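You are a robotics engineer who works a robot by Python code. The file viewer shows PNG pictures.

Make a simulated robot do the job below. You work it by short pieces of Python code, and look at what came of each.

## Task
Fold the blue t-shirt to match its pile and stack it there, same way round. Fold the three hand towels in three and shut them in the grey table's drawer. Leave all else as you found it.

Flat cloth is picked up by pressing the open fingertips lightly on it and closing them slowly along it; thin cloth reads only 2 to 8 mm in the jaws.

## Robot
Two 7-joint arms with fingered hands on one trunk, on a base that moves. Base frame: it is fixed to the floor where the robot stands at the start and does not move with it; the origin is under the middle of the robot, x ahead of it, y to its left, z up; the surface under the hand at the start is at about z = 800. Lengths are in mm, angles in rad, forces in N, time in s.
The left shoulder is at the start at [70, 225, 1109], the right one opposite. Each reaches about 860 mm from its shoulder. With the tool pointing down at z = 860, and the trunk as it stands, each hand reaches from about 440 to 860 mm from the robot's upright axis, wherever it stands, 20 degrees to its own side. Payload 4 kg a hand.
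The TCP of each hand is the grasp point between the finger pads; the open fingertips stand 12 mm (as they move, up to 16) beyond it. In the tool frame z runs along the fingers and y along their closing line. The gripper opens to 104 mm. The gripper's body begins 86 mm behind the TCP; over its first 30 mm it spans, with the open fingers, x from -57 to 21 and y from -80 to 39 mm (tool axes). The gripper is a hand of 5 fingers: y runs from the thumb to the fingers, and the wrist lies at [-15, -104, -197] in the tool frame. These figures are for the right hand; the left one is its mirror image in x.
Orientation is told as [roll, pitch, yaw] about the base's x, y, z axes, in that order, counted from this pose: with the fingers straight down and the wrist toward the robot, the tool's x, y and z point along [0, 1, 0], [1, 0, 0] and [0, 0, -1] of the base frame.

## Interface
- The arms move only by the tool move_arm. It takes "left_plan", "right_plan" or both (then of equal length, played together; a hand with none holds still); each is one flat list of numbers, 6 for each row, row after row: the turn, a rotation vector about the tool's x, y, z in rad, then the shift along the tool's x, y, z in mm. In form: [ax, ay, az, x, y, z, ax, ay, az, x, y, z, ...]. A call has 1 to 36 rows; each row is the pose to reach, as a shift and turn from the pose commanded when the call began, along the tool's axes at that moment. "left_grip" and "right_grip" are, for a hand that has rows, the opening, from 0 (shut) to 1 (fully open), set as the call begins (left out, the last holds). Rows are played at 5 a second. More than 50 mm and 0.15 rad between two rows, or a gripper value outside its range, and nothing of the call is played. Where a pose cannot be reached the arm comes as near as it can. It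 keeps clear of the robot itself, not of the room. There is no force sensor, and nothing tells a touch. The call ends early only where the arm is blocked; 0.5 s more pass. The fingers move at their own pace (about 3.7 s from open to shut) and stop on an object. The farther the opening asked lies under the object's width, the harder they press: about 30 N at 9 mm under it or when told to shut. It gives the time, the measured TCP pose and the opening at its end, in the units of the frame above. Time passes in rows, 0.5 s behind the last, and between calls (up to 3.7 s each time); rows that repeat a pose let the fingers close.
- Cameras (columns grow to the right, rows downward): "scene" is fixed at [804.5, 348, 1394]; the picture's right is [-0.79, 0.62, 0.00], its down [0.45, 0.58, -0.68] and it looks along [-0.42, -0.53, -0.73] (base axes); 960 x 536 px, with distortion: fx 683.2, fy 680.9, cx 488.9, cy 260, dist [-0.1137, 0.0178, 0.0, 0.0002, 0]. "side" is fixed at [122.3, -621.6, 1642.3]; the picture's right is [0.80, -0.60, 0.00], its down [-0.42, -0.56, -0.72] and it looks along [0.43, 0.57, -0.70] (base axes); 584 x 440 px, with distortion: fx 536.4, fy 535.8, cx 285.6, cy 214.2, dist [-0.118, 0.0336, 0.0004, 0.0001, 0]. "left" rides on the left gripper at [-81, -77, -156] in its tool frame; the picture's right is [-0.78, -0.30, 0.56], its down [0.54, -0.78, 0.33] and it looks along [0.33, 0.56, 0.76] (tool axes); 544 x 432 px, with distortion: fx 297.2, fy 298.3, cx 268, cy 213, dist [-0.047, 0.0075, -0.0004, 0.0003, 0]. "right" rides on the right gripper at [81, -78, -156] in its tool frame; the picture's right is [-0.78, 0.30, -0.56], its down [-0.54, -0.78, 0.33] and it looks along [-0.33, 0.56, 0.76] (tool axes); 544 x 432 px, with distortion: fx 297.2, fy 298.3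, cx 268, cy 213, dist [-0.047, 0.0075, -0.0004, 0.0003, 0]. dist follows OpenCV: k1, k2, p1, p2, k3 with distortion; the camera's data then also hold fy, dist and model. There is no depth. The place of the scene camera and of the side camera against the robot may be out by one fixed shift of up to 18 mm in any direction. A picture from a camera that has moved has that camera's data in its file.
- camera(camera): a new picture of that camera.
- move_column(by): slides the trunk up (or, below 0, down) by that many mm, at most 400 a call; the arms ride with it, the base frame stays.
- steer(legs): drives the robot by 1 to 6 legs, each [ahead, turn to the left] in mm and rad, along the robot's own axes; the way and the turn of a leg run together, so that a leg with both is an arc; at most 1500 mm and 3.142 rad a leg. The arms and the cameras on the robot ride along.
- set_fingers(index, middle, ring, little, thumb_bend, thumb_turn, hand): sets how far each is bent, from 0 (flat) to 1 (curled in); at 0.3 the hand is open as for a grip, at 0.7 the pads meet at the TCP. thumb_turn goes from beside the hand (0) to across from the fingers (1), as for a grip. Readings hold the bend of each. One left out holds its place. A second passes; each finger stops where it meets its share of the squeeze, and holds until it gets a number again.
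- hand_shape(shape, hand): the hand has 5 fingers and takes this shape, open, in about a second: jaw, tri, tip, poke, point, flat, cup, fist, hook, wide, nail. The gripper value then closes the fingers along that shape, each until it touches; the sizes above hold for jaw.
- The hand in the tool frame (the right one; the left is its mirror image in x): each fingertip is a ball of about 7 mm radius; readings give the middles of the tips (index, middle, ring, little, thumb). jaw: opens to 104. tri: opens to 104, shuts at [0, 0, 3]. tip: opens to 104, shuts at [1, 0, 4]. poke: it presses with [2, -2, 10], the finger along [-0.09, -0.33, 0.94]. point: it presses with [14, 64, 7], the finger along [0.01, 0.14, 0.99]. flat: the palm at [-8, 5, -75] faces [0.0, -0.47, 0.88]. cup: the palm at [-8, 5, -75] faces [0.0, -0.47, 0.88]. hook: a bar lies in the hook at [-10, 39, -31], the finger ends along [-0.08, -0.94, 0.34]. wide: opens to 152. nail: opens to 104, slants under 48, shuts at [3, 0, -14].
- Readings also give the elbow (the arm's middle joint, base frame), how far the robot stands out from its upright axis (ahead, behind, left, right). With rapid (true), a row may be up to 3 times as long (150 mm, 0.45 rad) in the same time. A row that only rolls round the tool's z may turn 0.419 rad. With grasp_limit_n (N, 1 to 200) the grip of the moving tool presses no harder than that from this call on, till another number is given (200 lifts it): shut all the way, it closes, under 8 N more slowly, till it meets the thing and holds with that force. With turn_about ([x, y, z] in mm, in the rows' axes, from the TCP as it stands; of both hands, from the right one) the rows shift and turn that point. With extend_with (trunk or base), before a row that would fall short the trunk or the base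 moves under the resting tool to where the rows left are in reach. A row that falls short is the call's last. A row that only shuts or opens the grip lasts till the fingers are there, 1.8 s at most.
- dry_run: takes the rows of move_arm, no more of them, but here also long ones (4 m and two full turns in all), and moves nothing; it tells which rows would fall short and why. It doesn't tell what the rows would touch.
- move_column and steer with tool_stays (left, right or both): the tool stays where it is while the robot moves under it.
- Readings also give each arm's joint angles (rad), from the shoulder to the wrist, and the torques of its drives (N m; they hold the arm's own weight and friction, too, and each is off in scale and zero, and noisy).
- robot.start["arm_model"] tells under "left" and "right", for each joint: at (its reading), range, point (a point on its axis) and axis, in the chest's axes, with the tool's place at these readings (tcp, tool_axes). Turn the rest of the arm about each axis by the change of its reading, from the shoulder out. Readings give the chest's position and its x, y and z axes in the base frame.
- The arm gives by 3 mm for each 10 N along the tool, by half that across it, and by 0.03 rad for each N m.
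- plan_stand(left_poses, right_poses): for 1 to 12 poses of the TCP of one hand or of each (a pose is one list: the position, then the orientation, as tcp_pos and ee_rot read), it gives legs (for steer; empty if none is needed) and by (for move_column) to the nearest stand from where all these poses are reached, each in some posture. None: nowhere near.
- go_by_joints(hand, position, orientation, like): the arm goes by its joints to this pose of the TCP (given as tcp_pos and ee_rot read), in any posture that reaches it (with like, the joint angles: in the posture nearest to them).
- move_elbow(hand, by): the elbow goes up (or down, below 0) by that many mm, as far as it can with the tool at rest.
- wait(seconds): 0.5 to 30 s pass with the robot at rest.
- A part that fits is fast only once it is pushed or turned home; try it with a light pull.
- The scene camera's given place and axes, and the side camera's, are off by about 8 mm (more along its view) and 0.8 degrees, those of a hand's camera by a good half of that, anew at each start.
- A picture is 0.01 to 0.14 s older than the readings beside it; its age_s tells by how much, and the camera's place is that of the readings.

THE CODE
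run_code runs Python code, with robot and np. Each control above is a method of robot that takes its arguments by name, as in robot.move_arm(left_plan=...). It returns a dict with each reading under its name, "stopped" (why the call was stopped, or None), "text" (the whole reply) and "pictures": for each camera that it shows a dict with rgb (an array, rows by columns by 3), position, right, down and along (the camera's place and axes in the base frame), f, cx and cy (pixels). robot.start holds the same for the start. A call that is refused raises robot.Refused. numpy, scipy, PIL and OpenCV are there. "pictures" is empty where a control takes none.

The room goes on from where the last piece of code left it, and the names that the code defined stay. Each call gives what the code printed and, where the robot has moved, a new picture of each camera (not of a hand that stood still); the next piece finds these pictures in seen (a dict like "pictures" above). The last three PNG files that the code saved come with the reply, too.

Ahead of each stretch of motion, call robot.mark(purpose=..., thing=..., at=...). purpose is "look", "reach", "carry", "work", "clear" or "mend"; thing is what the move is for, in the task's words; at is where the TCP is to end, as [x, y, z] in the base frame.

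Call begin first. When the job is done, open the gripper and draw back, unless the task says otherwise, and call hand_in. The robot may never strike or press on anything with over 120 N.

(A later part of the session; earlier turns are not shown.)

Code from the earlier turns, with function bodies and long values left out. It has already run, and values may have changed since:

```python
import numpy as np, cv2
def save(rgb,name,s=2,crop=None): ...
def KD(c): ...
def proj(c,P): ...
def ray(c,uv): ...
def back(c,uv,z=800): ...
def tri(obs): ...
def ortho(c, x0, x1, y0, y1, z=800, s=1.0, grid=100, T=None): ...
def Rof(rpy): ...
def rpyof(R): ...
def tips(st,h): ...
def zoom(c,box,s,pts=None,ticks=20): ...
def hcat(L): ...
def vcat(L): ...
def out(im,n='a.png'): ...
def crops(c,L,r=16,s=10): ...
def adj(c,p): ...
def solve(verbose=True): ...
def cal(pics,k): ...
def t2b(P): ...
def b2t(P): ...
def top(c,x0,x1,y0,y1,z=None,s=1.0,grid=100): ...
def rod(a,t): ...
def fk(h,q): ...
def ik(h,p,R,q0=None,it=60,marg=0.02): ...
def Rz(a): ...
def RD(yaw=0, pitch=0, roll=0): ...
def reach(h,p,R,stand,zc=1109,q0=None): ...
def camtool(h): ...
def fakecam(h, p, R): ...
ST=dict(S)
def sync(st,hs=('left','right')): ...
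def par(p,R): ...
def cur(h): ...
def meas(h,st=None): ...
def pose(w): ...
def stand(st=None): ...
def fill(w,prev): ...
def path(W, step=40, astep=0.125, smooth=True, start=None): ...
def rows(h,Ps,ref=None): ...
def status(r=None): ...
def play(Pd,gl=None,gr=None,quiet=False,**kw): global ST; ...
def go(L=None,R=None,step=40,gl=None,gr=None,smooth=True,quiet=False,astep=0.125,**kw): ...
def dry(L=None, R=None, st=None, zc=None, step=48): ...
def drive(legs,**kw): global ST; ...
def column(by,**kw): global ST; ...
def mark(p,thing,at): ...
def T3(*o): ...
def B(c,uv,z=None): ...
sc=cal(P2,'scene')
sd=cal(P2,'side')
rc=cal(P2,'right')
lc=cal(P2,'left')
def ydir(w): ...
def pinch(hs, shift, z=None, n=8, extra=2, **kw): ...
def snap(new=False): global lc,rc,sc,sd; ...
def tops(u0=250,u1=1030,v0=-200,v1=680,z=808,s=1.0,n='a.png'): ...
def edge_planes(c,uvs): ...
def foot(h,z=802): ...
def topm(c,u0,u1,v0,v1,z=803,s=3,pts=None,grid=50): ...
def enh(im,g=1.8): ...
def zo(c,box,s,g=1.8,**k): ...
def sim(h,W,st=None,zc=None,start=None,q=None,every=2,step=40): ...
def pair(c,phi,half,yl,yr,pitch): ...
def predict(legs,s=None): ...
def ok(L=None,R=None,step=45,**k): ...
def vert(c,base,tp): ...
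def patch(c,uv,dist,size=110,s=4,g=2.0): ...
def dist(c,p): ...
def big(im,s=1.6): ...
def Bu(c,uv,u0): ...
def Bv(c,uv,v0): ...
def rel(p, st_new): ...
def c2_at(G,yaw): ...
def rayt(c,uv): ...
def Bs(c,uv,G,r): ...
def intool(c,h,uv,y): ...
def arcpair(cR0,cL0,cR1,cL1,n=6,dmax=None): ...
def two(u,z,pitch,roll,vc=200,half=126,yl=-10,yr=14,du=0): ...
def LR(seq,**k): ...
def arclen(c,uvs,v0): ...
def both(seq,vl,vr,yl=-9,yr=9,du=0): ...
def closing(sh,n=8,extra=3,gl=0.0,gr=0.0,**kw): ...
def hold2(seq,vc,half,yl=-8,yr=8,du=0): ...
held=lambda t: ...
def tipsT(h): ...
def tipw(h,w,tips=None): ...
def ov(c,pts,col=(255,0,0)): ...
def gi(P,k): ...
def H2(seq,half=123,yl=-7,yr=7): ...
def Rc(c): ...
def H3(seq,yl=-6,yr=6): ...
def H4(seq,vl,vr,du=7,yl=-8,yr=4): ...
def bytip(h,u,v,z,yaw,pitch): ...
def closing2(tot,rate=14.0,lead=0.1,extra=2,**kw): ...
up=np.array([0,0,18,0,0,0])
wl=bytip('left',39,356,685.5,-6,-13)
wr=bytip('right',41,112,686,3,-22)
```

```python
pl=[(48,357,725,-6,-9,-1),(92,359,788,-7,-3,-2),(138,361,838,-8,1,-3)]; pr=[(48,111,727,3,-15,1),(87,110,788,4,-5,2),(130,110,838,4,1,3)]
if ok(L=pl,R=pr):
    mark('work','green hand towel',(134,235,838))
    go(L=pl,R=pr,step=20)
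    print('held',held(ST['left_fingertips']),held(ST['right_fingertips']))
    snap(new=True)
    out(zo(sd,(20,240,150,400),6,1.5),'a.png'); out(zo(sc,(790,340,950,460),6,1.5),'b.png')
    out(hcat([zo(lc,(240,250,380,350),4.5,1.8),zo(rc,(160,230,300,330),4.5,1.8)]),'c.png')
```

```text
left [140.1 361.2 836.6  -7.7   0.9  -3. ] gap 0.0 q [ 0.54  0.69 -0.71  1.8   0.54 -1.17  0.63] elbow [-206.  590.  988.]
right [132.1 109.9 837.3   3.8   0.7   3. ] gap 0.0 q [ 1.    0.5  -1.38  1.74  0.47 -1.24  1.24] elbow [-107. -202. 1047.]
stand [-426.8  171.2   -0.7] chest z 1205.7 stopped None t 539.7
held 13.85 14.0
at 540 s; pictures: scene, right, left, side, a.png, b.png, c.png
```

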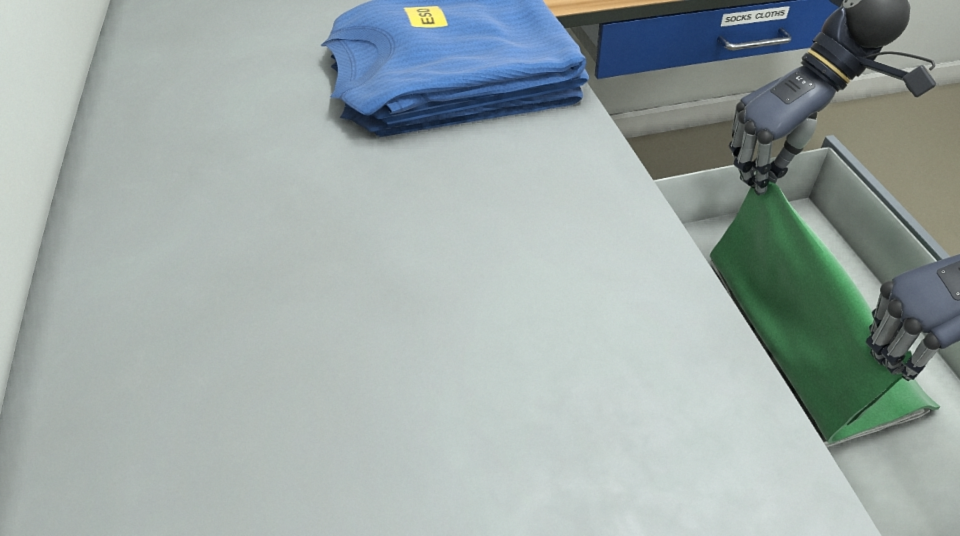

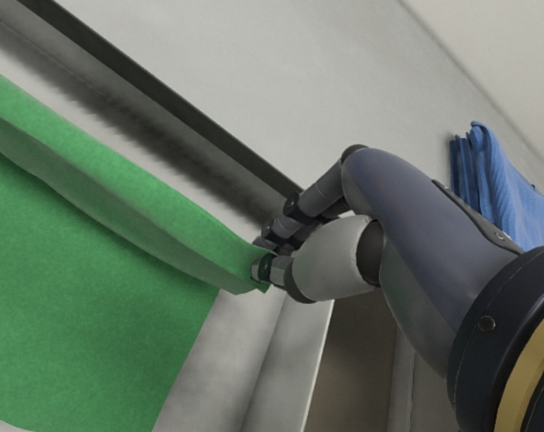

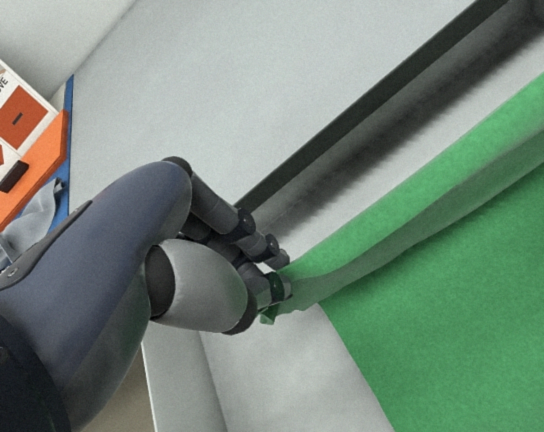

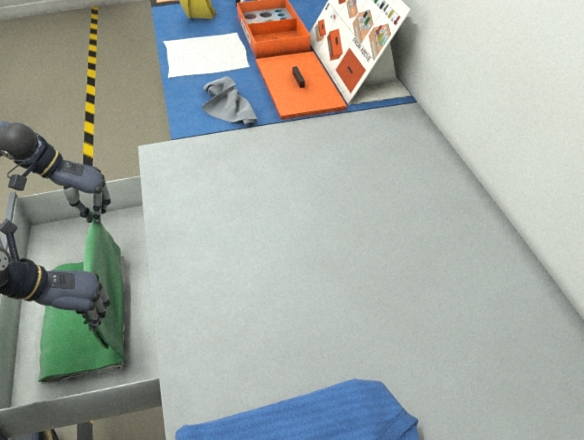

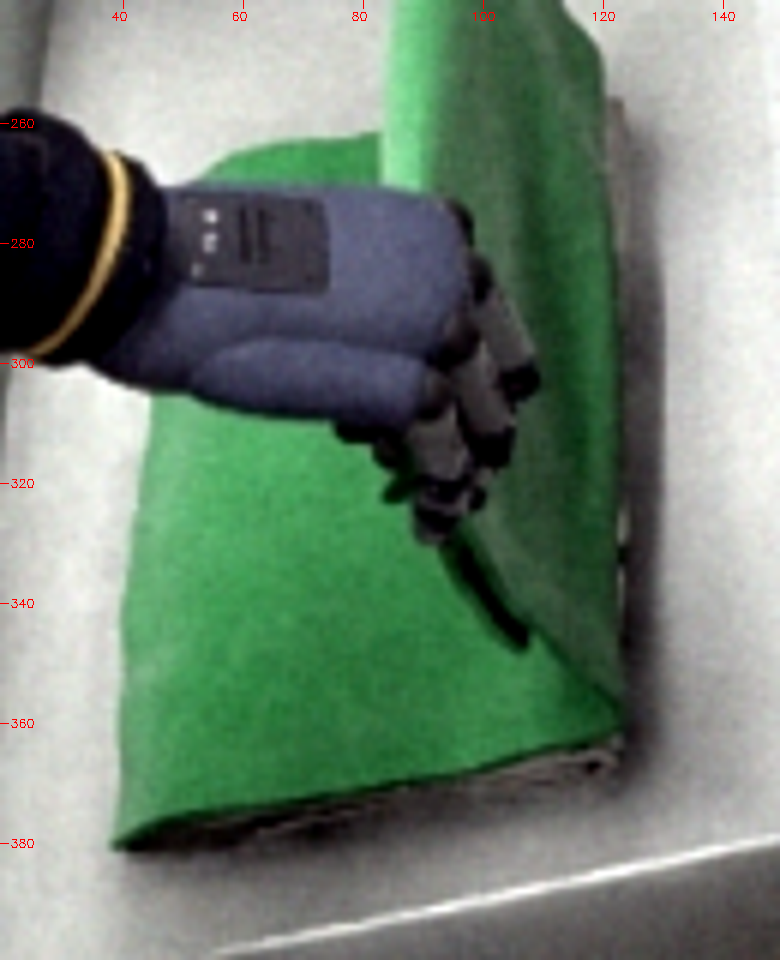

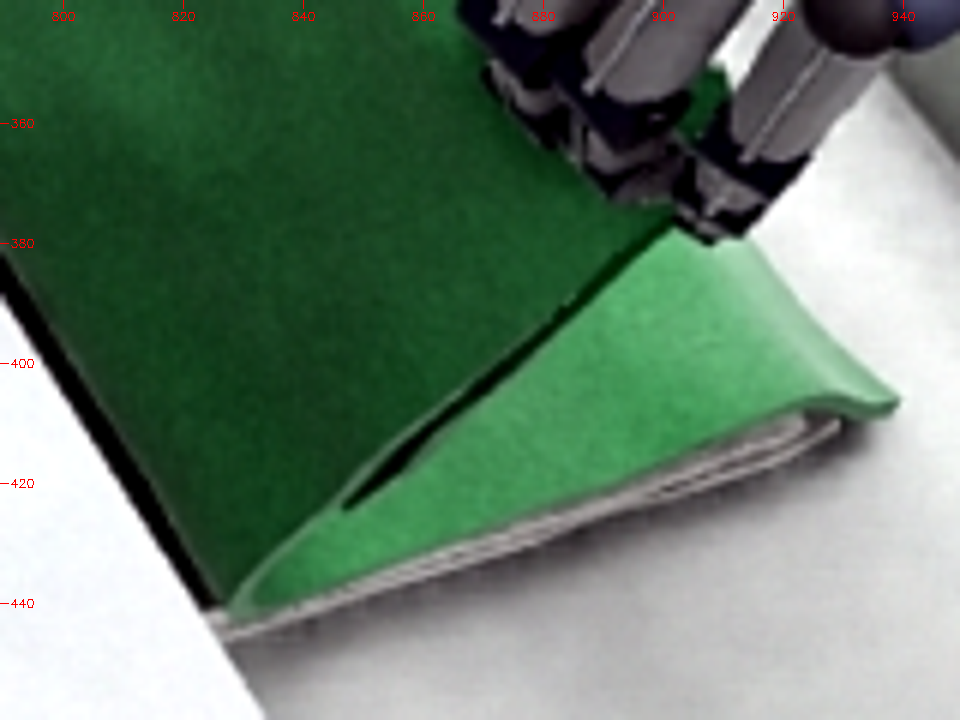

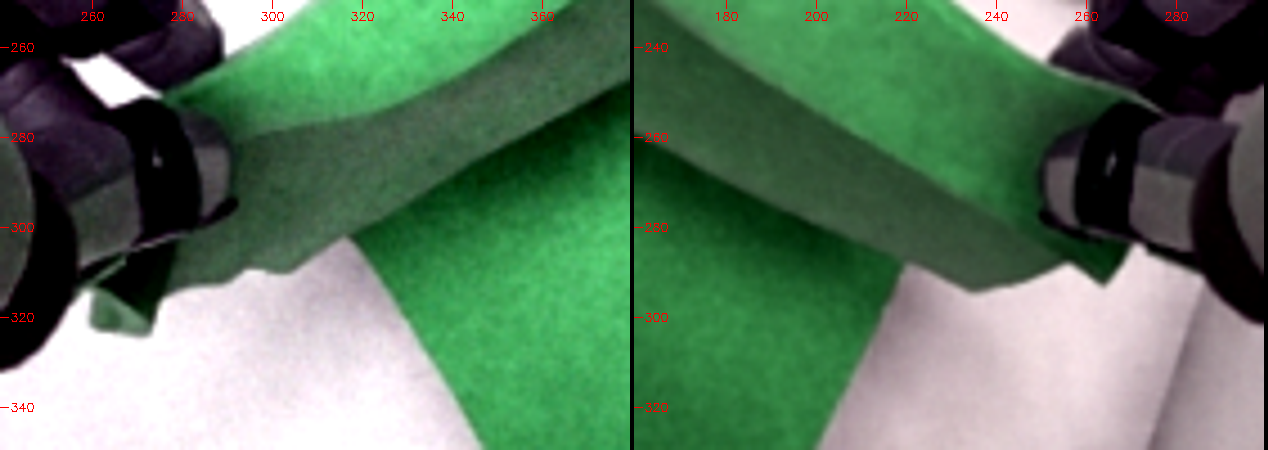

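```python
print(T3((sc,(847,424)),(lc,(303,310))),T3((sd,(107,347)),(rc,(235,294))))
print([ (j['range']) for j in robot.start['arm_model']['left']['joints']] if 'joints' in robot.start['arm_model']['left'] else robot.start['arm_model']['left'].keys())
stA=(-197,171,-0.7); stB=(-427,171,-0.7)
for yw in (90,75):
    print('--- yaw',yw)
    q=sim('left',[(480,400,880,-50,0,0),(422,372,810,-yw,0,0),(400,365,950,-yw,0,0),(330,360,1140,-yw,0,0)],st=stA,start=np.array((560,360,830,-8,20,0.)),every=5)
    q=sim('left',[(0,360,1000,-yw,0,0),(150,360,835,-yw,0,0),(15,360,700,-yw,0,0)],st=stB,start=np.array((100,360,1140,-yw,0,0.)),q=q,every=5)
    q=sim('right',[(480,60,880,50,0,0),(422,90,810,yw,0,0),(400,100,950,yw,0,0),(330,110,1140,yw,0,0)],st=stA,start=np.array((560,110,830,8,20,0.)),every=5)
    q=sim('right',[(0,110,1000,yw,0,0),(150,110,835,yw,0,0),(15,110,700,yw,0,0)],st=stB,start=np.array((100,110,1140,yw,0,0.)),q=q,every=5)
```

```text
[146.6 388.  723.2] [4.3 4.3]
[134.6  88.7 741.9] [1.5 1.5]
[146.56 388.   723.22] [134.58  88.74 741.9 ]
dict_keys(['at', 'range', 'point', 'axis', 'slides', 'tcp', 'tool_axes'])
--- yaw 90
[548 370 845 -14  16   0] 0.0 [ 0.82  0.46 -0.76  1.12  0.62 -0.7   0.23] elb [ 109.  525. 1011.] wr [ 402.  421. 1007.]
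[488 400 880 -45   0   0] 0.0 [ 0.99  0.58 -0.83  1.07  1.3  -1.09 -0.56] elb [ 123.  560. 1062.] wr [ 424.  485. 1076.]
[441 383 831 -81   0   0] 0.0 [ 0.99  0.49 -0.84  0.86  1.54 -1.32 -1.3 ] elb [ 133.  536. 1053.] wr [ 439.  488. 1029.]
[399 365 954 -90   0   0] 0.0 [ 1.07  0.62 -0.82  1.23  1.61 -1.54 -1.11] elb [ 128.  571. 1085.] wr [ 414.  469. 1151.]
[ 330  360 1140  -90    0    0] 0.0 [ 1.31  0.71 -0.71  1.52  1.79 -1.78 -0.71] elb [ 133.  596. 1153.] wr [ 345.  464. 1337.]
[  69  360 1115  -90    0    0] 0.0 [ 1.2   0.79 -0.68  1.69  1.81 -1.72 -0.66] elb [-120.  617. 1133.] wr [  84.  464. 1312.]
[ 34 360 947 -90   0   0] 0.0 [ 0.79  0.91 -0.72  1.86  1.66 -1.42 -0.83] elb [-190.  646. 1066.] wr [  49.  464. 1145.]
[140 360 799 -90   0   0] 0.0 [ 0.81  0.59 -0.84  1.17  1.54 -1.32 -1.29] elb [-138.  563. 1020.] wr [155. 464. 997.]
[ 15 360 700 -90   0   0] 0.0 [ 0.44  0.75 -0.86  1.49  1.48 -1.05 -1.26] elb [-232.  607.  984.] wr [ 30. 464. 897.]
[548  97 845  14  16   0] 0.0 [ 1.12  0.3  -1.39  1.03  0.52 -0.63  0.86] elb [ 160. -138. 1070.] wr [ 402.   46. 1007.]
[488  61 880  45   0   0] 0.0 [ 1.28  0.45 -1.45  1.08  1.5  -0.8  -0.25] elb [ 162. -185. 1121.] wr [ 424.  -25. 1076.]
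[441  78 831  81   0   0] 0.0 [ 1.17  0.36 -1.34  0.88  1.81 -1.05 -1.13] elb [ 162. -155. 1088.] wr [ 439.  -28. 1029.]
[399 100 954  90   0   0] 0.0 [ 1.34  0.47 -1.33  1.21  1.84 -1.22 -0.95] elb [ 165. -189. 1140.] wr [ 414.   -4. 1151.]
[ 330  110 1140   90    0    0] 0.0 [ 1.62  0.55 -1.23  1.5   1.95 -1.4  -0.59] elb [ 158. -216. 1226.] wr [ 345.    6. 1337.]
[  69  110 1115   90    0    0] 0.0 [ 1.57  0.63 -1.24  1.67  1.93 -1.33 -0.52] elb [ -84. -236. 1212.] wr [  84.    5. 1312.]
[ 34 110 947  90   0   0] 0.0 [ 1.28  0.72 -1.4   1.85  1.69 -1.05 -0.56] elb [-111. -260. 1135.] wr [  49.    6. 1145.]
[140 110 799  90   0   0] 0.0 [ 1.1   0.43 -1.41  1.15  1.77 -0.99 -1.09] elb [ -86. -177. 1068.] wr [155.   6. 997.]
[ 15 110 700  90   0   0] 0.0 [ 0.88  0.58 -1.54  1.47  1.55 -0.7  -0.92] elb [-140. -222. 1024.] wr [ 30.   5. 897.]
--- yaw 75
[551 372 848 -14  16   0] 0.0 [ 0.84  0.45 -0.76  1.11  0.63 -0.7   0.22] elb [ 112.  524. 1014.] wr [ 405.  423. 1010.]
[490 400 880 -45   0   0] 0.0 [ 1.    0.57 -0.82  1.06  1.29 -1.09 -0.57] elb [ 125.  558. 1062.] wr [ 426.  485. 1077.]
[414 369 837 -75   0   0] 0.0 [ 0.89  0.59 -0.83  1.15  1.49 -1.24 -1.04] elb [ 104.  565. 1038.] wr [ 401.  474. 1034.]
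[ 377  362 1031  -75    0    0] 0.0 [ 1.11  0.73 -0.76  1.51  1.58 -1.51 -0.67] elb [ 113.  602. 1104.] wr [ 364.  467. 1228.]
[ 330  360 1140  -75    0    0] 0.0 [ 1.27  0.76 -0.69  1.64  1.7  -1.67 -0.46] elb [ 119.  611. 1148.] wr [ 317.  465. 1337.]
[  69  360 1115  -75    0    0] 0.0 [ 1.17  0.84 -0.67  1.8   1.71 -1.62 -0.41] elb [-135.  631. 1132.] wr [  56.  465. 1312.]
[ 34 360 947 -75   0   0] 0.0 [ 0.74  0.98 -0.72  1.97  1.54 -1.28 -0.55] elb [-209.  660. 1071.] wr [  22.  465. 1145.]
[140 360 799 -75   0   0] 0.0 [ 0.74  0.66 -0.83  1.32  1.46 -1.15 -0.99] elb [-159.  582. 1015.] wr [128. 465. 997.]
[ 15 360 700 -75   0   0] 0.0 [ 0.38  0.8  -0.86  1.59  1.37 -0.87 -0.96] elb [-251.  621.  987.] wr [  2. 465. 897.]
[551  95 848  14  16   0] 0.1 [ 1.13  0.3  -1.39  1.02  0.54 -0.63  0.84] elb [ 161. -137. 1072.] wr [ 405.   45. 1010.]
[490  60 880  45   0   0] 0.0 [ 1.28  0.45 -1.44  1.06  1.49 -0.81 -0.26] elb [ 162. -183. 1119.] wr [ 426.  -25. 1077.]
[414  94 837  75   0   0] 0.0 [ 1.16  0.45 -1.39  1.14  1.7  -0.93 -0.83] elb [ 150. -185. 1088.] wr [ 401.  -11. 1034.]
[ 377  105 1031   75    0    0] 0.0 [ 1.46  0.58 -1.33  1.49  1.74 -1.15 -0.47] elb [ 153. -223. 1178.] wr [ 364.   -0. 1228.]
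[ 330  110 1140   75    0    0] 0.0 [ 1.64  0.61 -1.26  1.62  1.83 -1.3  -0.28] elb [ 148. -232. 1230.] wr [ 317.    5. 1337.]
[  69  110 1115   75    0    0] 0.0 [ 1.6   0.68 -1.27  1.78  1.79 -1.24 -0.2 ] elb [ -94. -250. 1218.] wr [  56.    5. 1312.]
[ 34 110 947  75   0   0] 0.0 [ 1.31  0.76 -1.45  1.96  1.48 -0.95 -0.18] elb [-118. -272. 1144.] wr [  22.    5. 1145.]
[140 110 799  75   0   0] 0.0 [ 1.11  0.5  -1.47  1.3   1.62 -0.8  -0.71] elb [ -94. -199. 1073.] wr [128.   5. 997.]
[ 15 110 700  75   0   0] 0.1 [ 0.9   0.62 -1.62  1.58  1.25 -0.54 -0.41] elb [-144. -234. 1031.] wr [  2.   5. 897.]
at 540 s; pictures: none, as the robot has not moved
```

```python
pl,pr=H4([(112,900,2,4),(78,1000,3,8),(45,1140,3,11)],361,110,du=2,yl=-7,yr=5)
if ok(L=pl,R=pr):
    mark('mend','green hand towel',(565,235,830))
    go(L=pl,R=pr,step=32,quiet=True)
    drive([[205,0]])
    print('held',held(ST['left_fingertips']),held(ST['right_fingertips']))
    snap(new=True)
```

```text
left [ 255.2  359.5 1137.8   -6.9    2.9  -11. ] gap 0.0 q [ 1.06  0.88 -0.48  2.22  1.18 -1.76  0.92] elbow [  51.  635. 1115.]
right [ 251.2  107.4 1138.2    5.     2.7   11.1] gap 0.0 q [ 1.43  0.57 -0.98  2.17  1.07 -1.76  1.33] elbow [ 130. -228. 1176.]
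stand [-221.   164.6   -0.8] chest z 1206.0 stopped None t 545.3
held 13.85 14.0
at 547 s; pictures: scene, right, left, side
```

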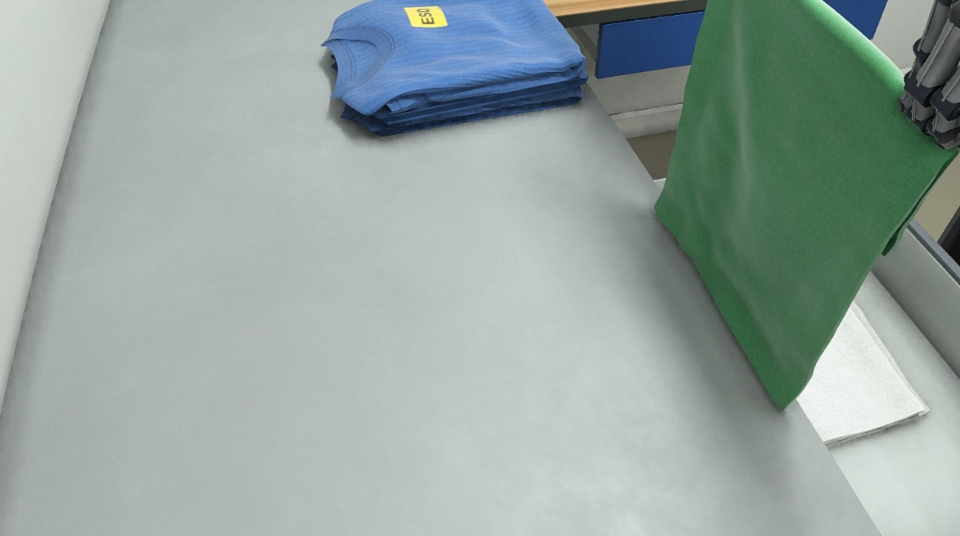

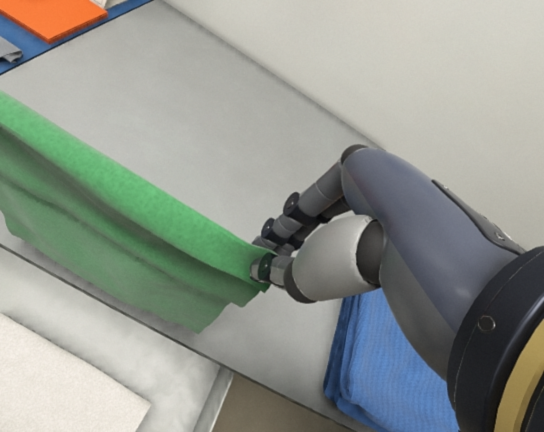

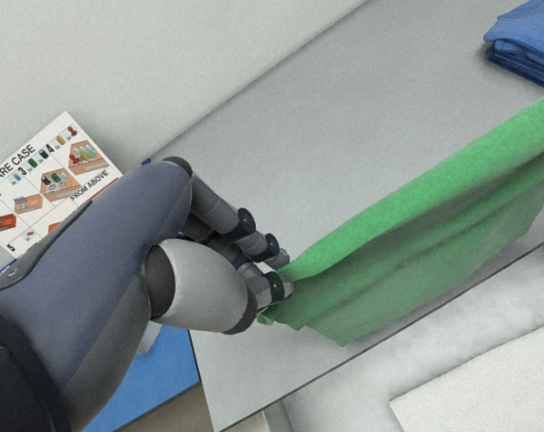

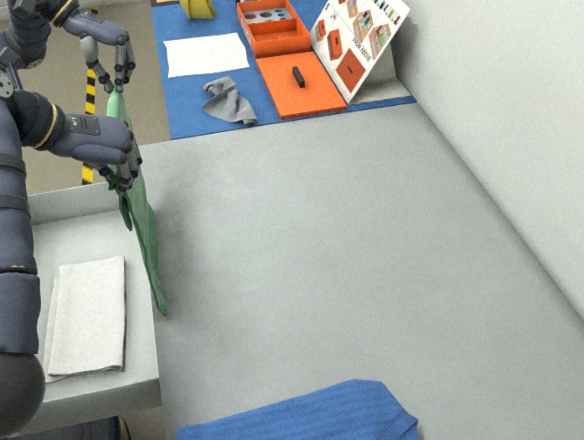

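```python
hL=T3((sc,(783,409)),(lc,(345,346))); hR=T3((sc,(655,208)),(sd,(165,316)),(rc,(199,333)))
zt=1138-((hL[2]+hR[2])/2-803); print('touch z',zt)
pl,pr=H4([(262,zt-2,3,10),(282,zt-9,4,10),(299,zt-19,5,9),(390,zt-110,12,7),(490,zt-210,22,5),(572,830,32,3)],360,108,du=0,yl=-7,yr=5)
pl4,pr4=H4([(574,832,32,3),(576,838,31,3)],360,108,du=0,yl=-7,yr=5)
pl5=[(572,372,885,-22,20,0),(500,385,895,-58,6,0),(436,376,850,-88,2,0)]; pr5=[(572,96,885,22,20,0),(500,78,895,58,6,0),(436,92,850,88,2,0)]
g_=ok(L=pl+pl4+pl5,R=pr+pr4+pr5); print(g_)
if g_:
    go(L=pl,R=pr,step=24,quiet=True)
    go(L=pl4,R=pr4,gl=0.28,gr=0.28,step=2.0)
```

```text
[255.4 382.  802. ] [2.5 2.5]
[261.3  84.3 807.1] [2.6 2.2 3.5]
touch z 1136.442450511223
True
left [574.7 358.9 838.9  -7.1  31.1  -2.9] gap 29.3 q [ 0.82  0.35 -0.74  0.89  0.3  -0.3   0.51] elbow [  92.  485. 1001.]
right [574.6 108.2 839.    5.   30.9   2.8] gap 28.7 q [ 1.01  0.12 -1.21  0.74 -0.18 -0.46  1.35] elbow [ 128.  -85. 1035.]
stand [-221.1  164.6   -0.8] chest z 1205.6 stopped None t 553.6
at 554 s; pictures: scene, right, left, side
```

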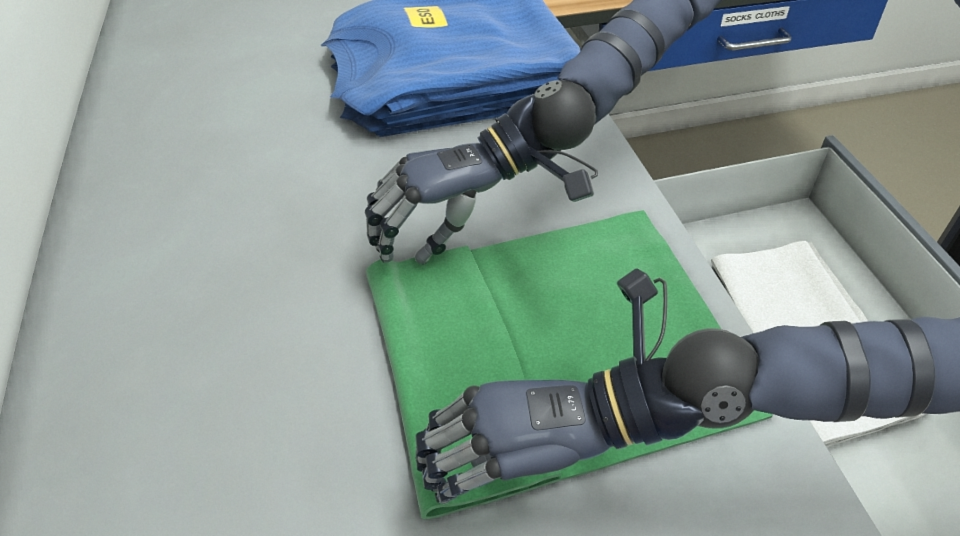

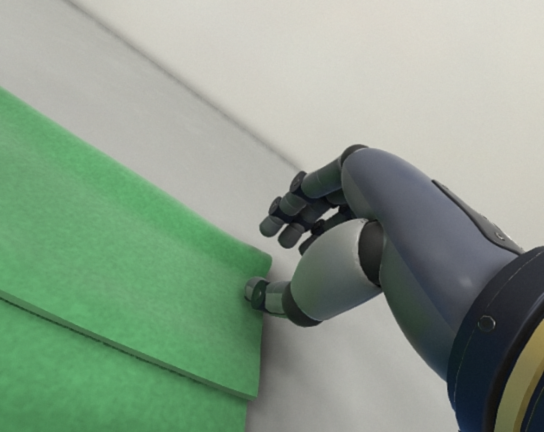

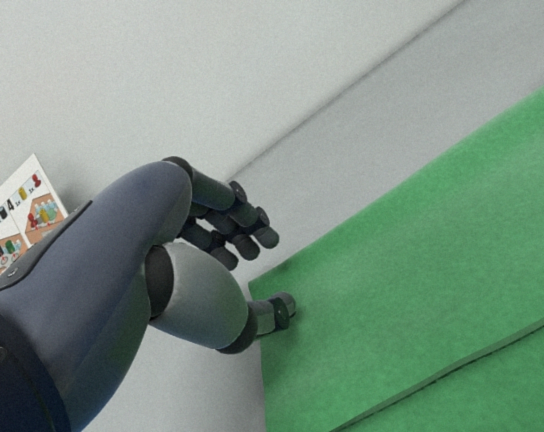

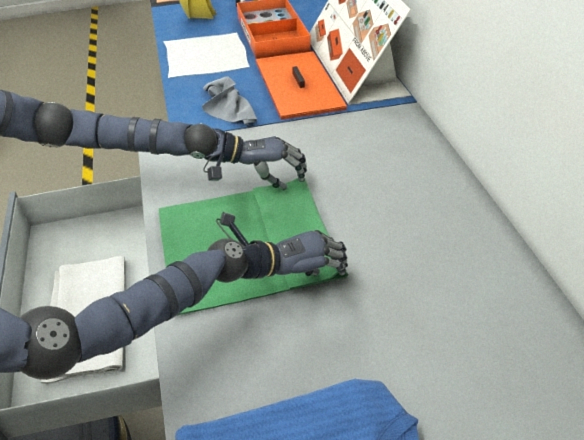

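```python
snap()
tops(200,700,0,450,z=804,s=1.3,n='a.png')
print('hem',B(sc,[(643,211),(771,416)],804).round(1),B(sd,[(160,208)],804).round(1))
print('right side',B(sc,[(580,225),(530,235),(480,247)],804).round(1),B(sd,[(215,310),(250,303)],804).round(1))
print('left side',B(sc,[(680,445),(600,469),(565,478)],804).round(1),B(sd,[(200,201),(240,193)],804).round(1))
print('flap edge',B(sc,[(470,249),(560,477)],808).round(1),'crease',B(sc,[(367,268),(422,515)],808).round(1))
```

```text
hem [[277.4  86.  804. ]
 [273.4 384.2 804. ]] [[275.8 385.  804. ]]
right side [[360.6  88.  804. ]
 [423.5  87.7 804. ]
 [485.5  90.6 804. ]] [[353.2  79.3 804. ]
 [420.1  78.6 804. ]]
left side [[371.5 386.7 804. ]
 [451.4 388.2 804. ]
 [484.6 387.7 804. ]] [[366.6 384.2 804. ]
 [459.6 386.7 804. ]]
flap edge [[498.2  94.2 808. ]
 [489.4 387.2 808. ]] crease [[617.8  91.  808. ]
 [614.8 388.9 808. ]]
at 554 s; pictures: a.png
```

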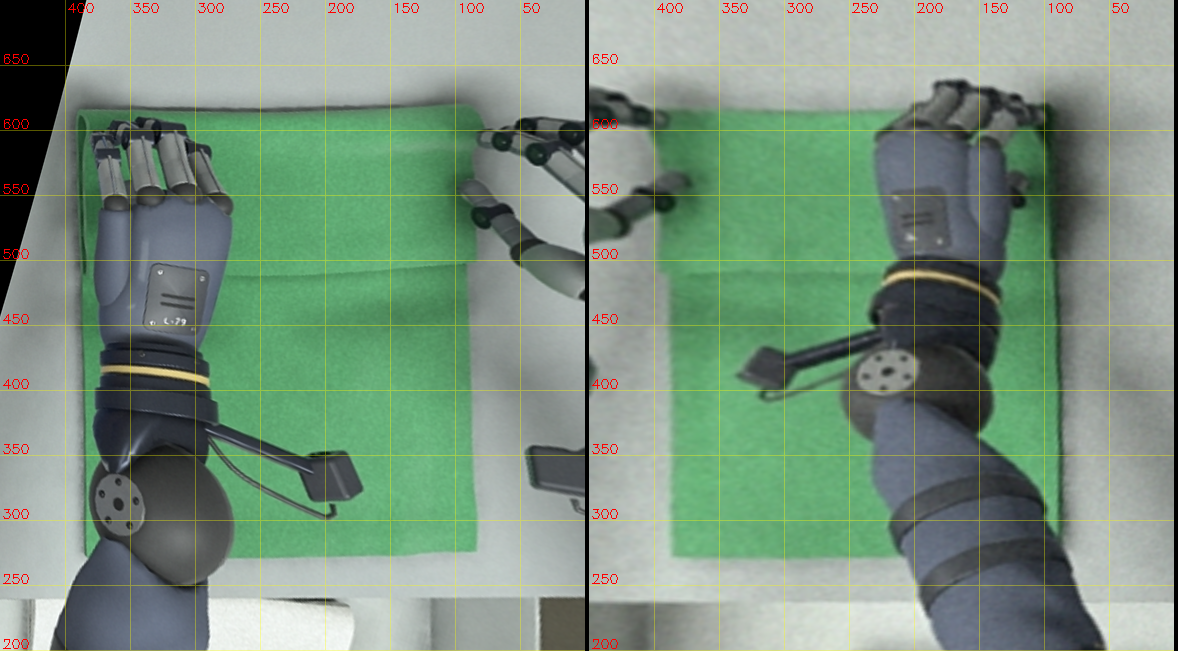

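```python
pl5=[(568,366,880,-22,20,0),(498,380,888,-58,6,0),(432,375,840,-89,2,0)]; pr5=[(568,102,880,22,20,0),(498,92,888,58,6,0),(432,101,840,89,2,0)]
if ok(L=pl5+[(430,374,809.5,-90,2,0)],R=pr5+[(432,102,809.5,90,2,0)]):
    mark('reach','green hand towel',(431,238,810))
    go(L=pl5,R=pr5,step=34,astep=0.14)
    snap(new=True)
    tL=tipw('left',(430,374,809.5,-90,2,0)); tR=tipw('right',(432,102,809.5,90,2,0)); tL[:,2]=804; tR[:,2]=804
    out(hcat([zo(ov(lc,tL),(200,190,400,390),3,1.5),zo(ov(rc,tR),(140,190,340,390),3,1.5)]),'a.png')
```

```text
left [430.6 374.  840.5 -89.2   2.2  -0.1] gap 29.3 q [ 1.16  0.41 -1.09  0.56  1.81 -1.37 -1.58] elbow [ 139.  501. 1091.]
right [430.6 100.7 841.2  89.    2.1  -0.2] gap 28.7 q [ 1.2   0.18 -1.26  0.6   1.85 -1.19 -1.37] elbow [ 153. -107. 1094.]
stand [-221.1  164.6   -0.8] chest z 1205.8 stopped None t 556.5
at 556 s; pictures: scene, right, left, side, a.png
```

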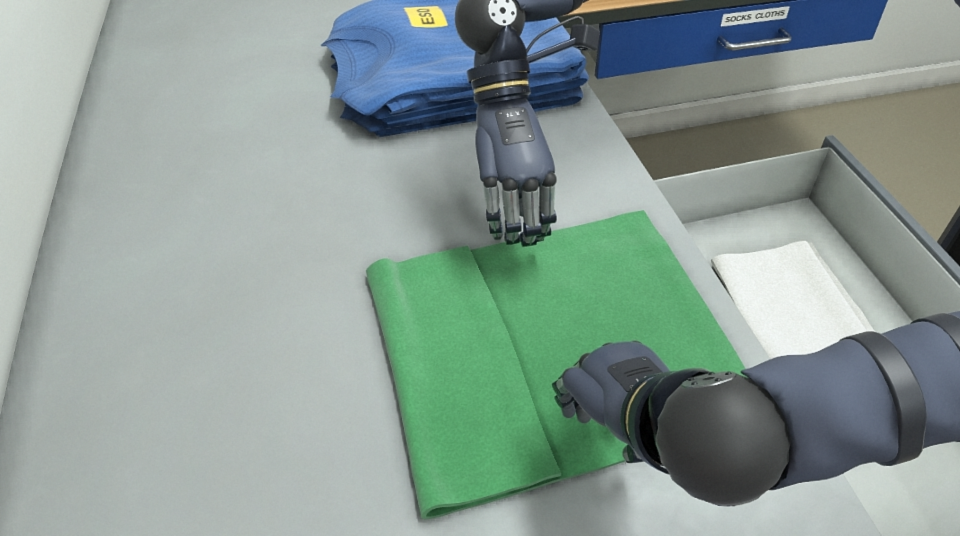

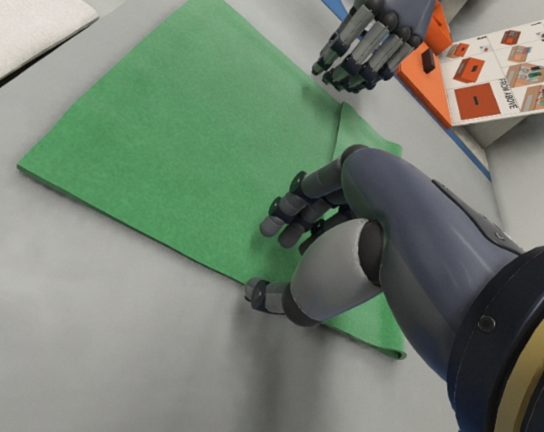

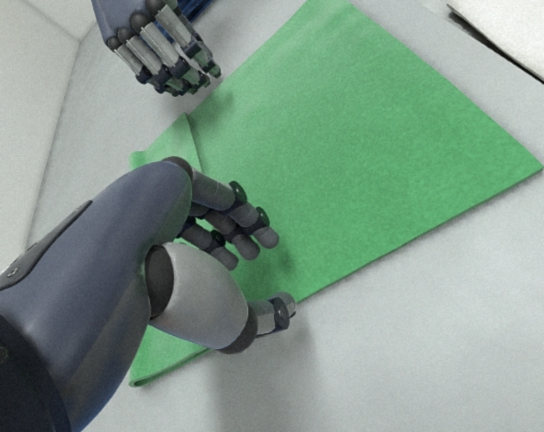

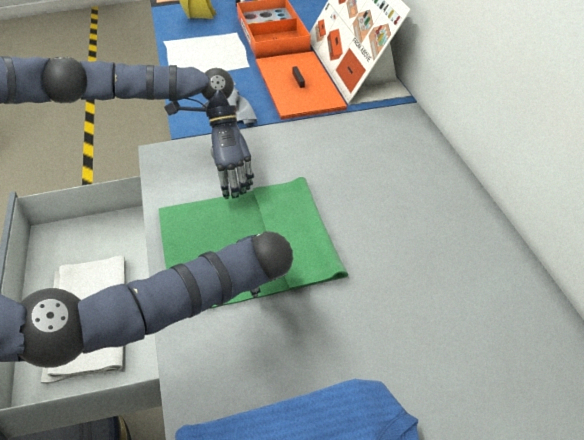

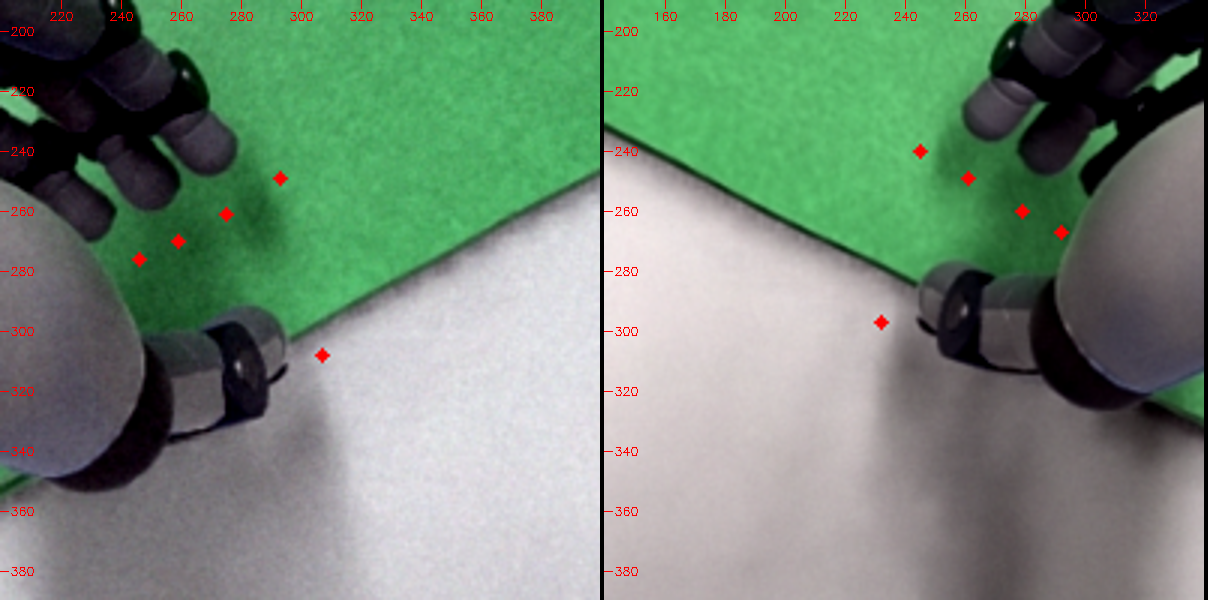

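```python
print(B(rc,[(17,166)],804).round(1),B(lc,[(542,168)],804).round(1))
pl=[(430,375,822,-90,2,0),(430,375,809.5,-90,2,0)]; pr=[(431,102,822,90,2,0),(431,102,809.5,90,2,0)]
if ok(L=pl,R=pr):
    go(L=pl,R=pr,step=15,quiet=True)
    pinch(['left','right'],11,n=6,extra=3)
    print('held',held(ST['left_fingertips']),held(ST['right_fingertips']))
```

```text
[[281.   88.3 804. ]] [[273.2 387.5 804. ]]
left [428.9 361.4 815.4 -90.2   2.3   0.3] gap 0.0 q [ 1.14  0.34 -1.08  0.45  1.8  -1.36 -1.66] elbow [ 144.  479. 1083.]
right [429.  114.8 815.3  90.1   2.5  -0.3] gap 0.0 q [ 1.18  0.08 -1.23  0.42  1.84 -1.19 -1.48] elbow [ 153.  -73. 1087.]
stand [-221.1  164.6   -0.8] chest z 1205.8 stopped None t 559.7
held 14.2 12.25
at 560 s; pictures: scene, right, left, side
```

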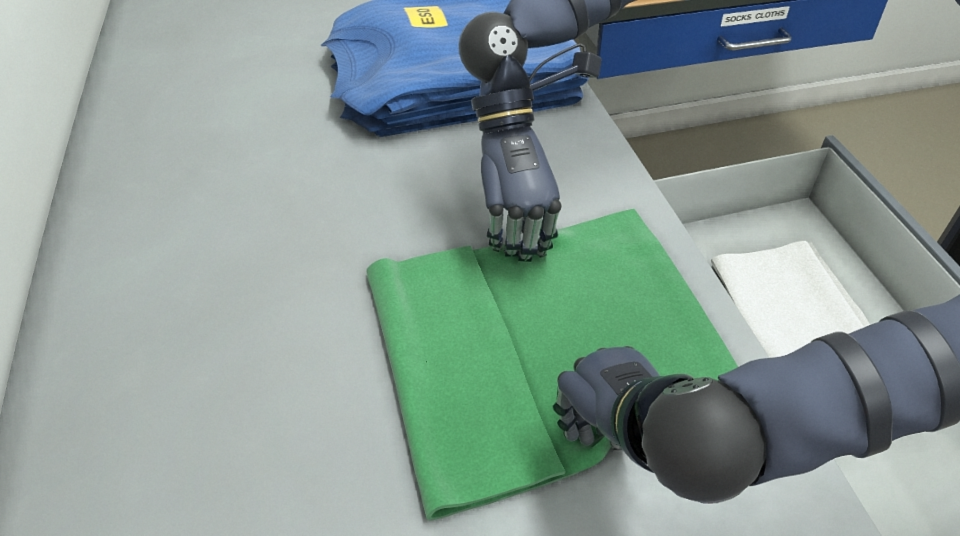

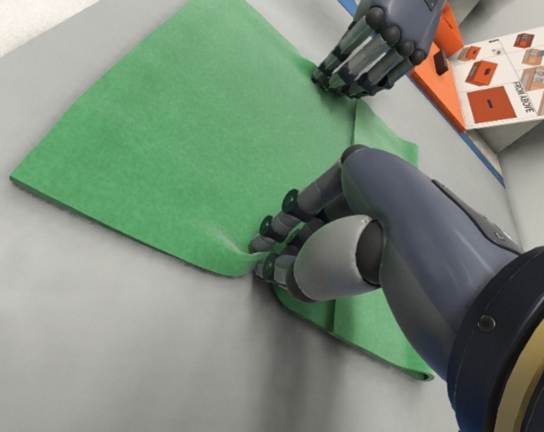

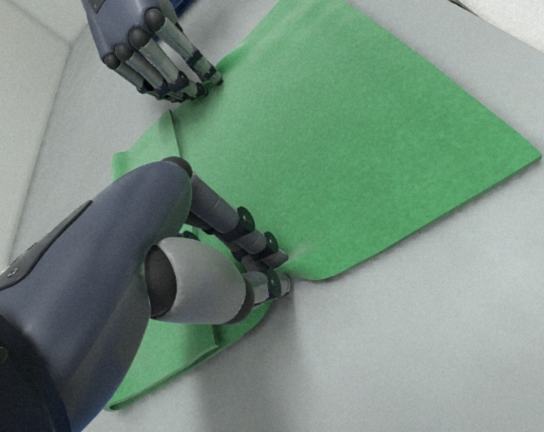

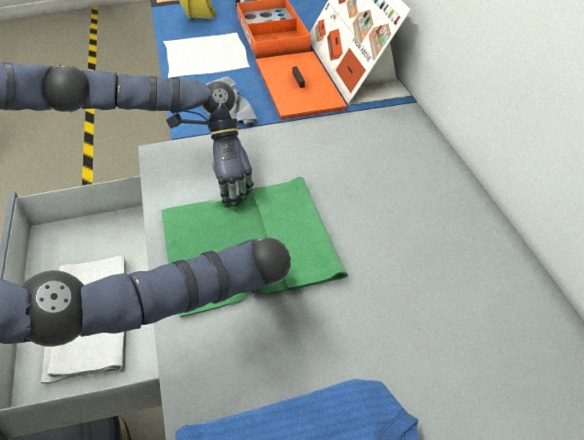

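```python
def H5(seq,vc=238,du=0,yw=90):
    # (u,z,pitch,half,roll)
    return [(s[0]+du,vc+s[3],s[1],-yw,s[2],(s[4] if len(s)>4 else 0)) for s in seq],[(s[0]-du,vc-s[3],s[1],yw,s[2],-(s[4] if len(s)>4 else 0)) for s in seq]
pl,pr=H5([(426,860,5,125),(400,980,12,127),(345,1085,18,128),(275,1160,20,128)])
g_=ok(L=pl,R=pr); print(g_)
if g_:
    mark('carry','green hand towel',(70,238,1160))
    go(L=pl,R=pr,step=28)
    print('held',held(ST['left_fingertips']),held(ST['right_fingertips']))
```

```text
True
left [ 273.6  365.4 1160.8  -90.    19.8    0.1] gap 0.0 q [ 1.3   0.99 -0.84  1.61  2.23 -1.45 -0.86] elbow [  42.  655. 1166.]
right [ 273.7  109.5 1159.8   89.8   20.    -0.2] gap 0.0 q [ 1.44  0.72 -1.06  1.7   2.09 -1.18 -0.63] elbow [ 102. -270. 1181.]
stand [-221.1  164.6   -0.8] chest z 1206.2 stopped None t 563.8
held 14.45 10.0
at 564 s; pictures: scene, right, left, side
```

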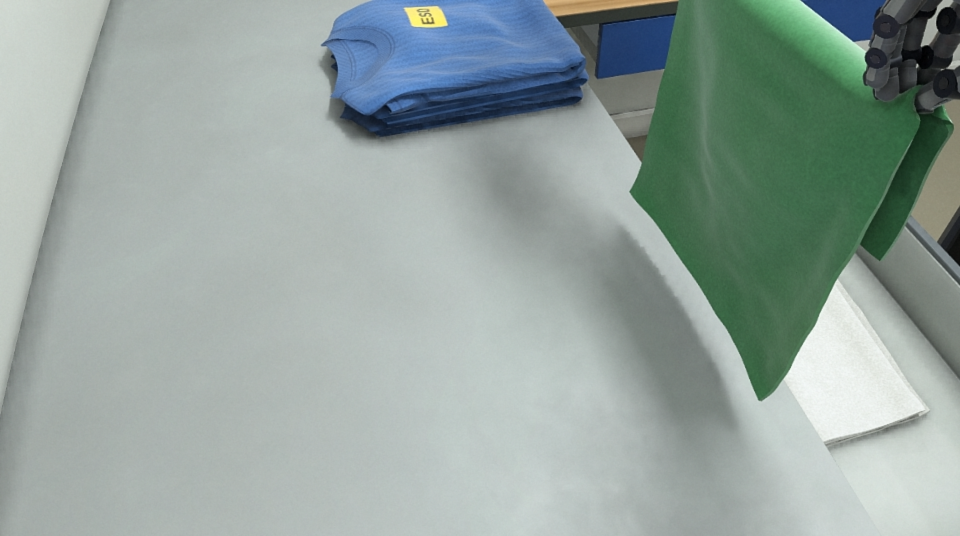

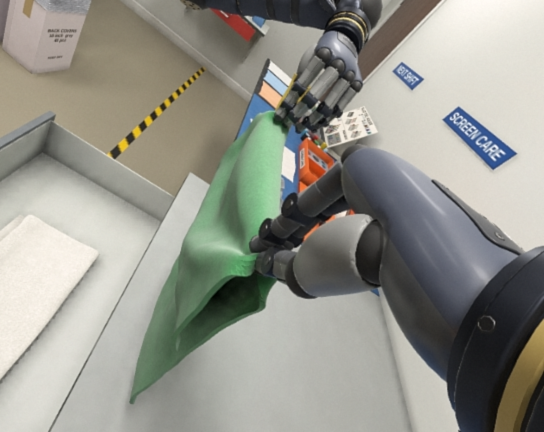

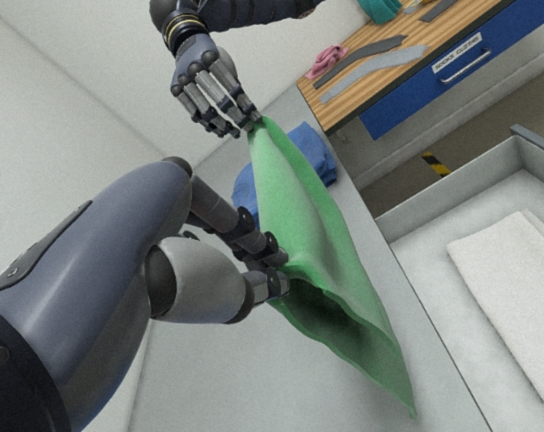

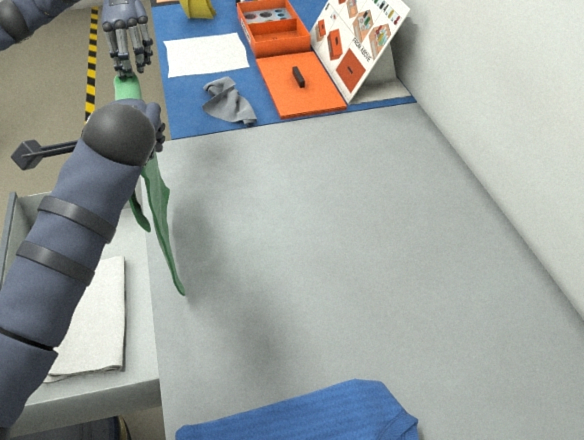

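```python
snap()
print('hemL',T3((sc,(760,400)),(lc,(415,418))),'hemR',T3((sc,(630,191)),(sd,(185,295)),(rc,(131,403))))
print('flapL',T3((sc,(880,260)),(lc,(393,345))),'flapR',T3((sd,(149,232)),(rc,(177,345))))
out(zo(lc,(240,220,440,432),4.5,1.6),'a.png'); out(zo(rc,(110,210,310,422),4.5,1.6),'b.png')
```

```text
[302.4 388.8 851.7] [2. 2.]
[305.3  94.2 850.1] [0.5 1.6 1.6]
hemL [302.44 388.85 851.68] hemR [305.26  94.25 850.08]
[ 251.2  379.6 1019.3] [3.3 3.3]
[ 275.9   96.  1025.5] [3.5 3.5]
flapL [ 251.2   379.57 1019.32] flapR [ 275.94   96.02 1025.45]
at 564 s; pictures: a.png, b.png
```

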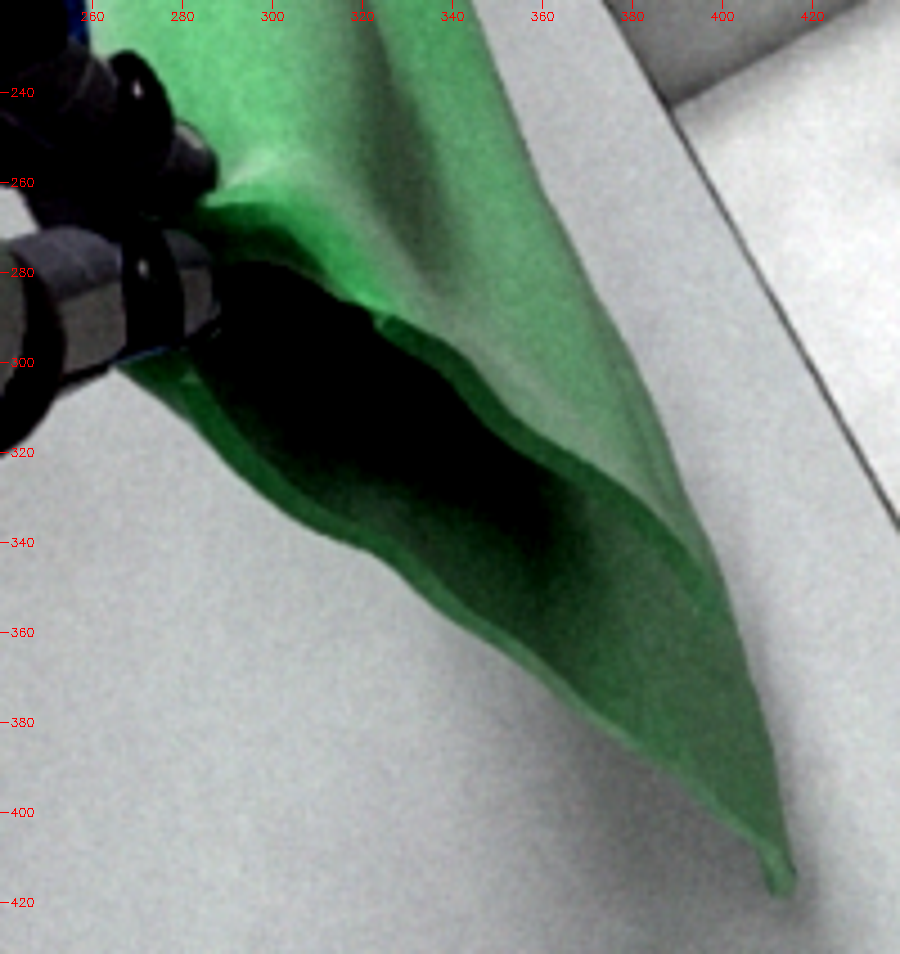

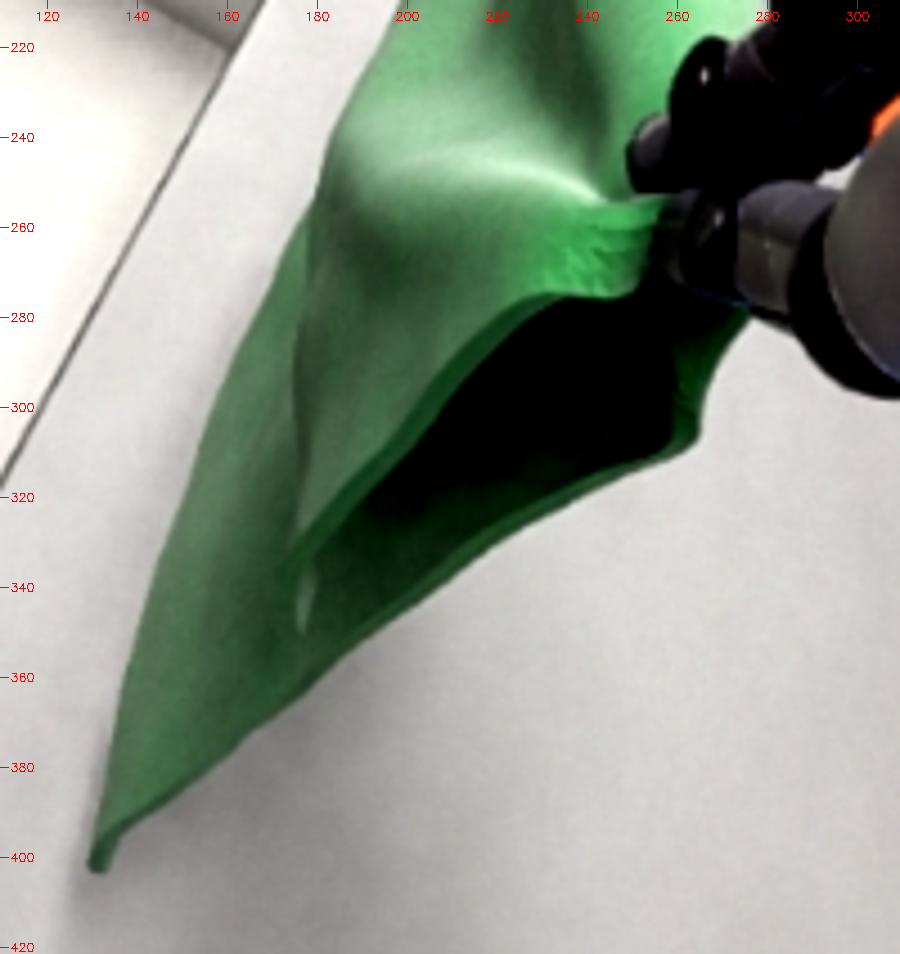

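```python
drive([[-195,0]])
print('white',B(sd,[(125,257),(123,368),(61,264),(46,377)],676).round())
pl1,pr1=H5([(20,1080,19,128),(-26,999,18,128)],vc=235,du=7)
pl2,pr2=H5([(-20,985,18,128),(0,978,18,128),(17,968,17,128),(80,905,15,128),(150,836,13,128)],vc=235,du=7)
g_=ok(L=pl1+pl2,R=pr1+pr2); print(g_)
if g_:
    mark('work','green hand towel',(150,235,836))
    go(L=pl1,R=pr1,step=26,quiet=True)
    go(L=pl2,R=pr2,step=18)
    print('held',held(ST['left_fingertips']),held(ST['right_fingertips']))
```

```text
left [  76.8  367.6 1161.5  -90.    19.8    0.2] gap 0.0 q [ 1.29  0.99 -0.84  1.62  2.23 -1.45 -0.86] elbow [-152.  657. 1166.]
right [  77.8  112.2 1161.2   89.9   20.    -0.3] gap 0.0 q [ 1.44  0.72 -1.06  1.7   2.09 -1.18 -0.63] elbow [ -92. -266. 1181.]
stand [-415.9  164.3   -0.6] chest z 1206.3 stopped None t 567.7
white [[168. 377. 676.]
 [151.  77. 676.]
 [ 15. 394. 676.]
 [ -5.  93. 676.]]
True
left [159.1 363.  834.4 -90.1  13.3  -0.1] gap 0.0 q [ 0.93  0.69 -1.03  1.08  1.98 -1.25 -1.49] elbow [-123.  585. 1055.]
right [143.8 108.1 835.2  90.2  13.1   0.2] gap 0.0 q [ 1.    0.51 -1.22  1.22  1.91 -1.01 -1.23] elbow [ -97. -207. 1051.]
stand [-415.9  164.3   -0.6] chest z 1206.7 stopped None t 574.6
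held 14.45 10.15
at 575 s; pictures: scene, right, left, side
```

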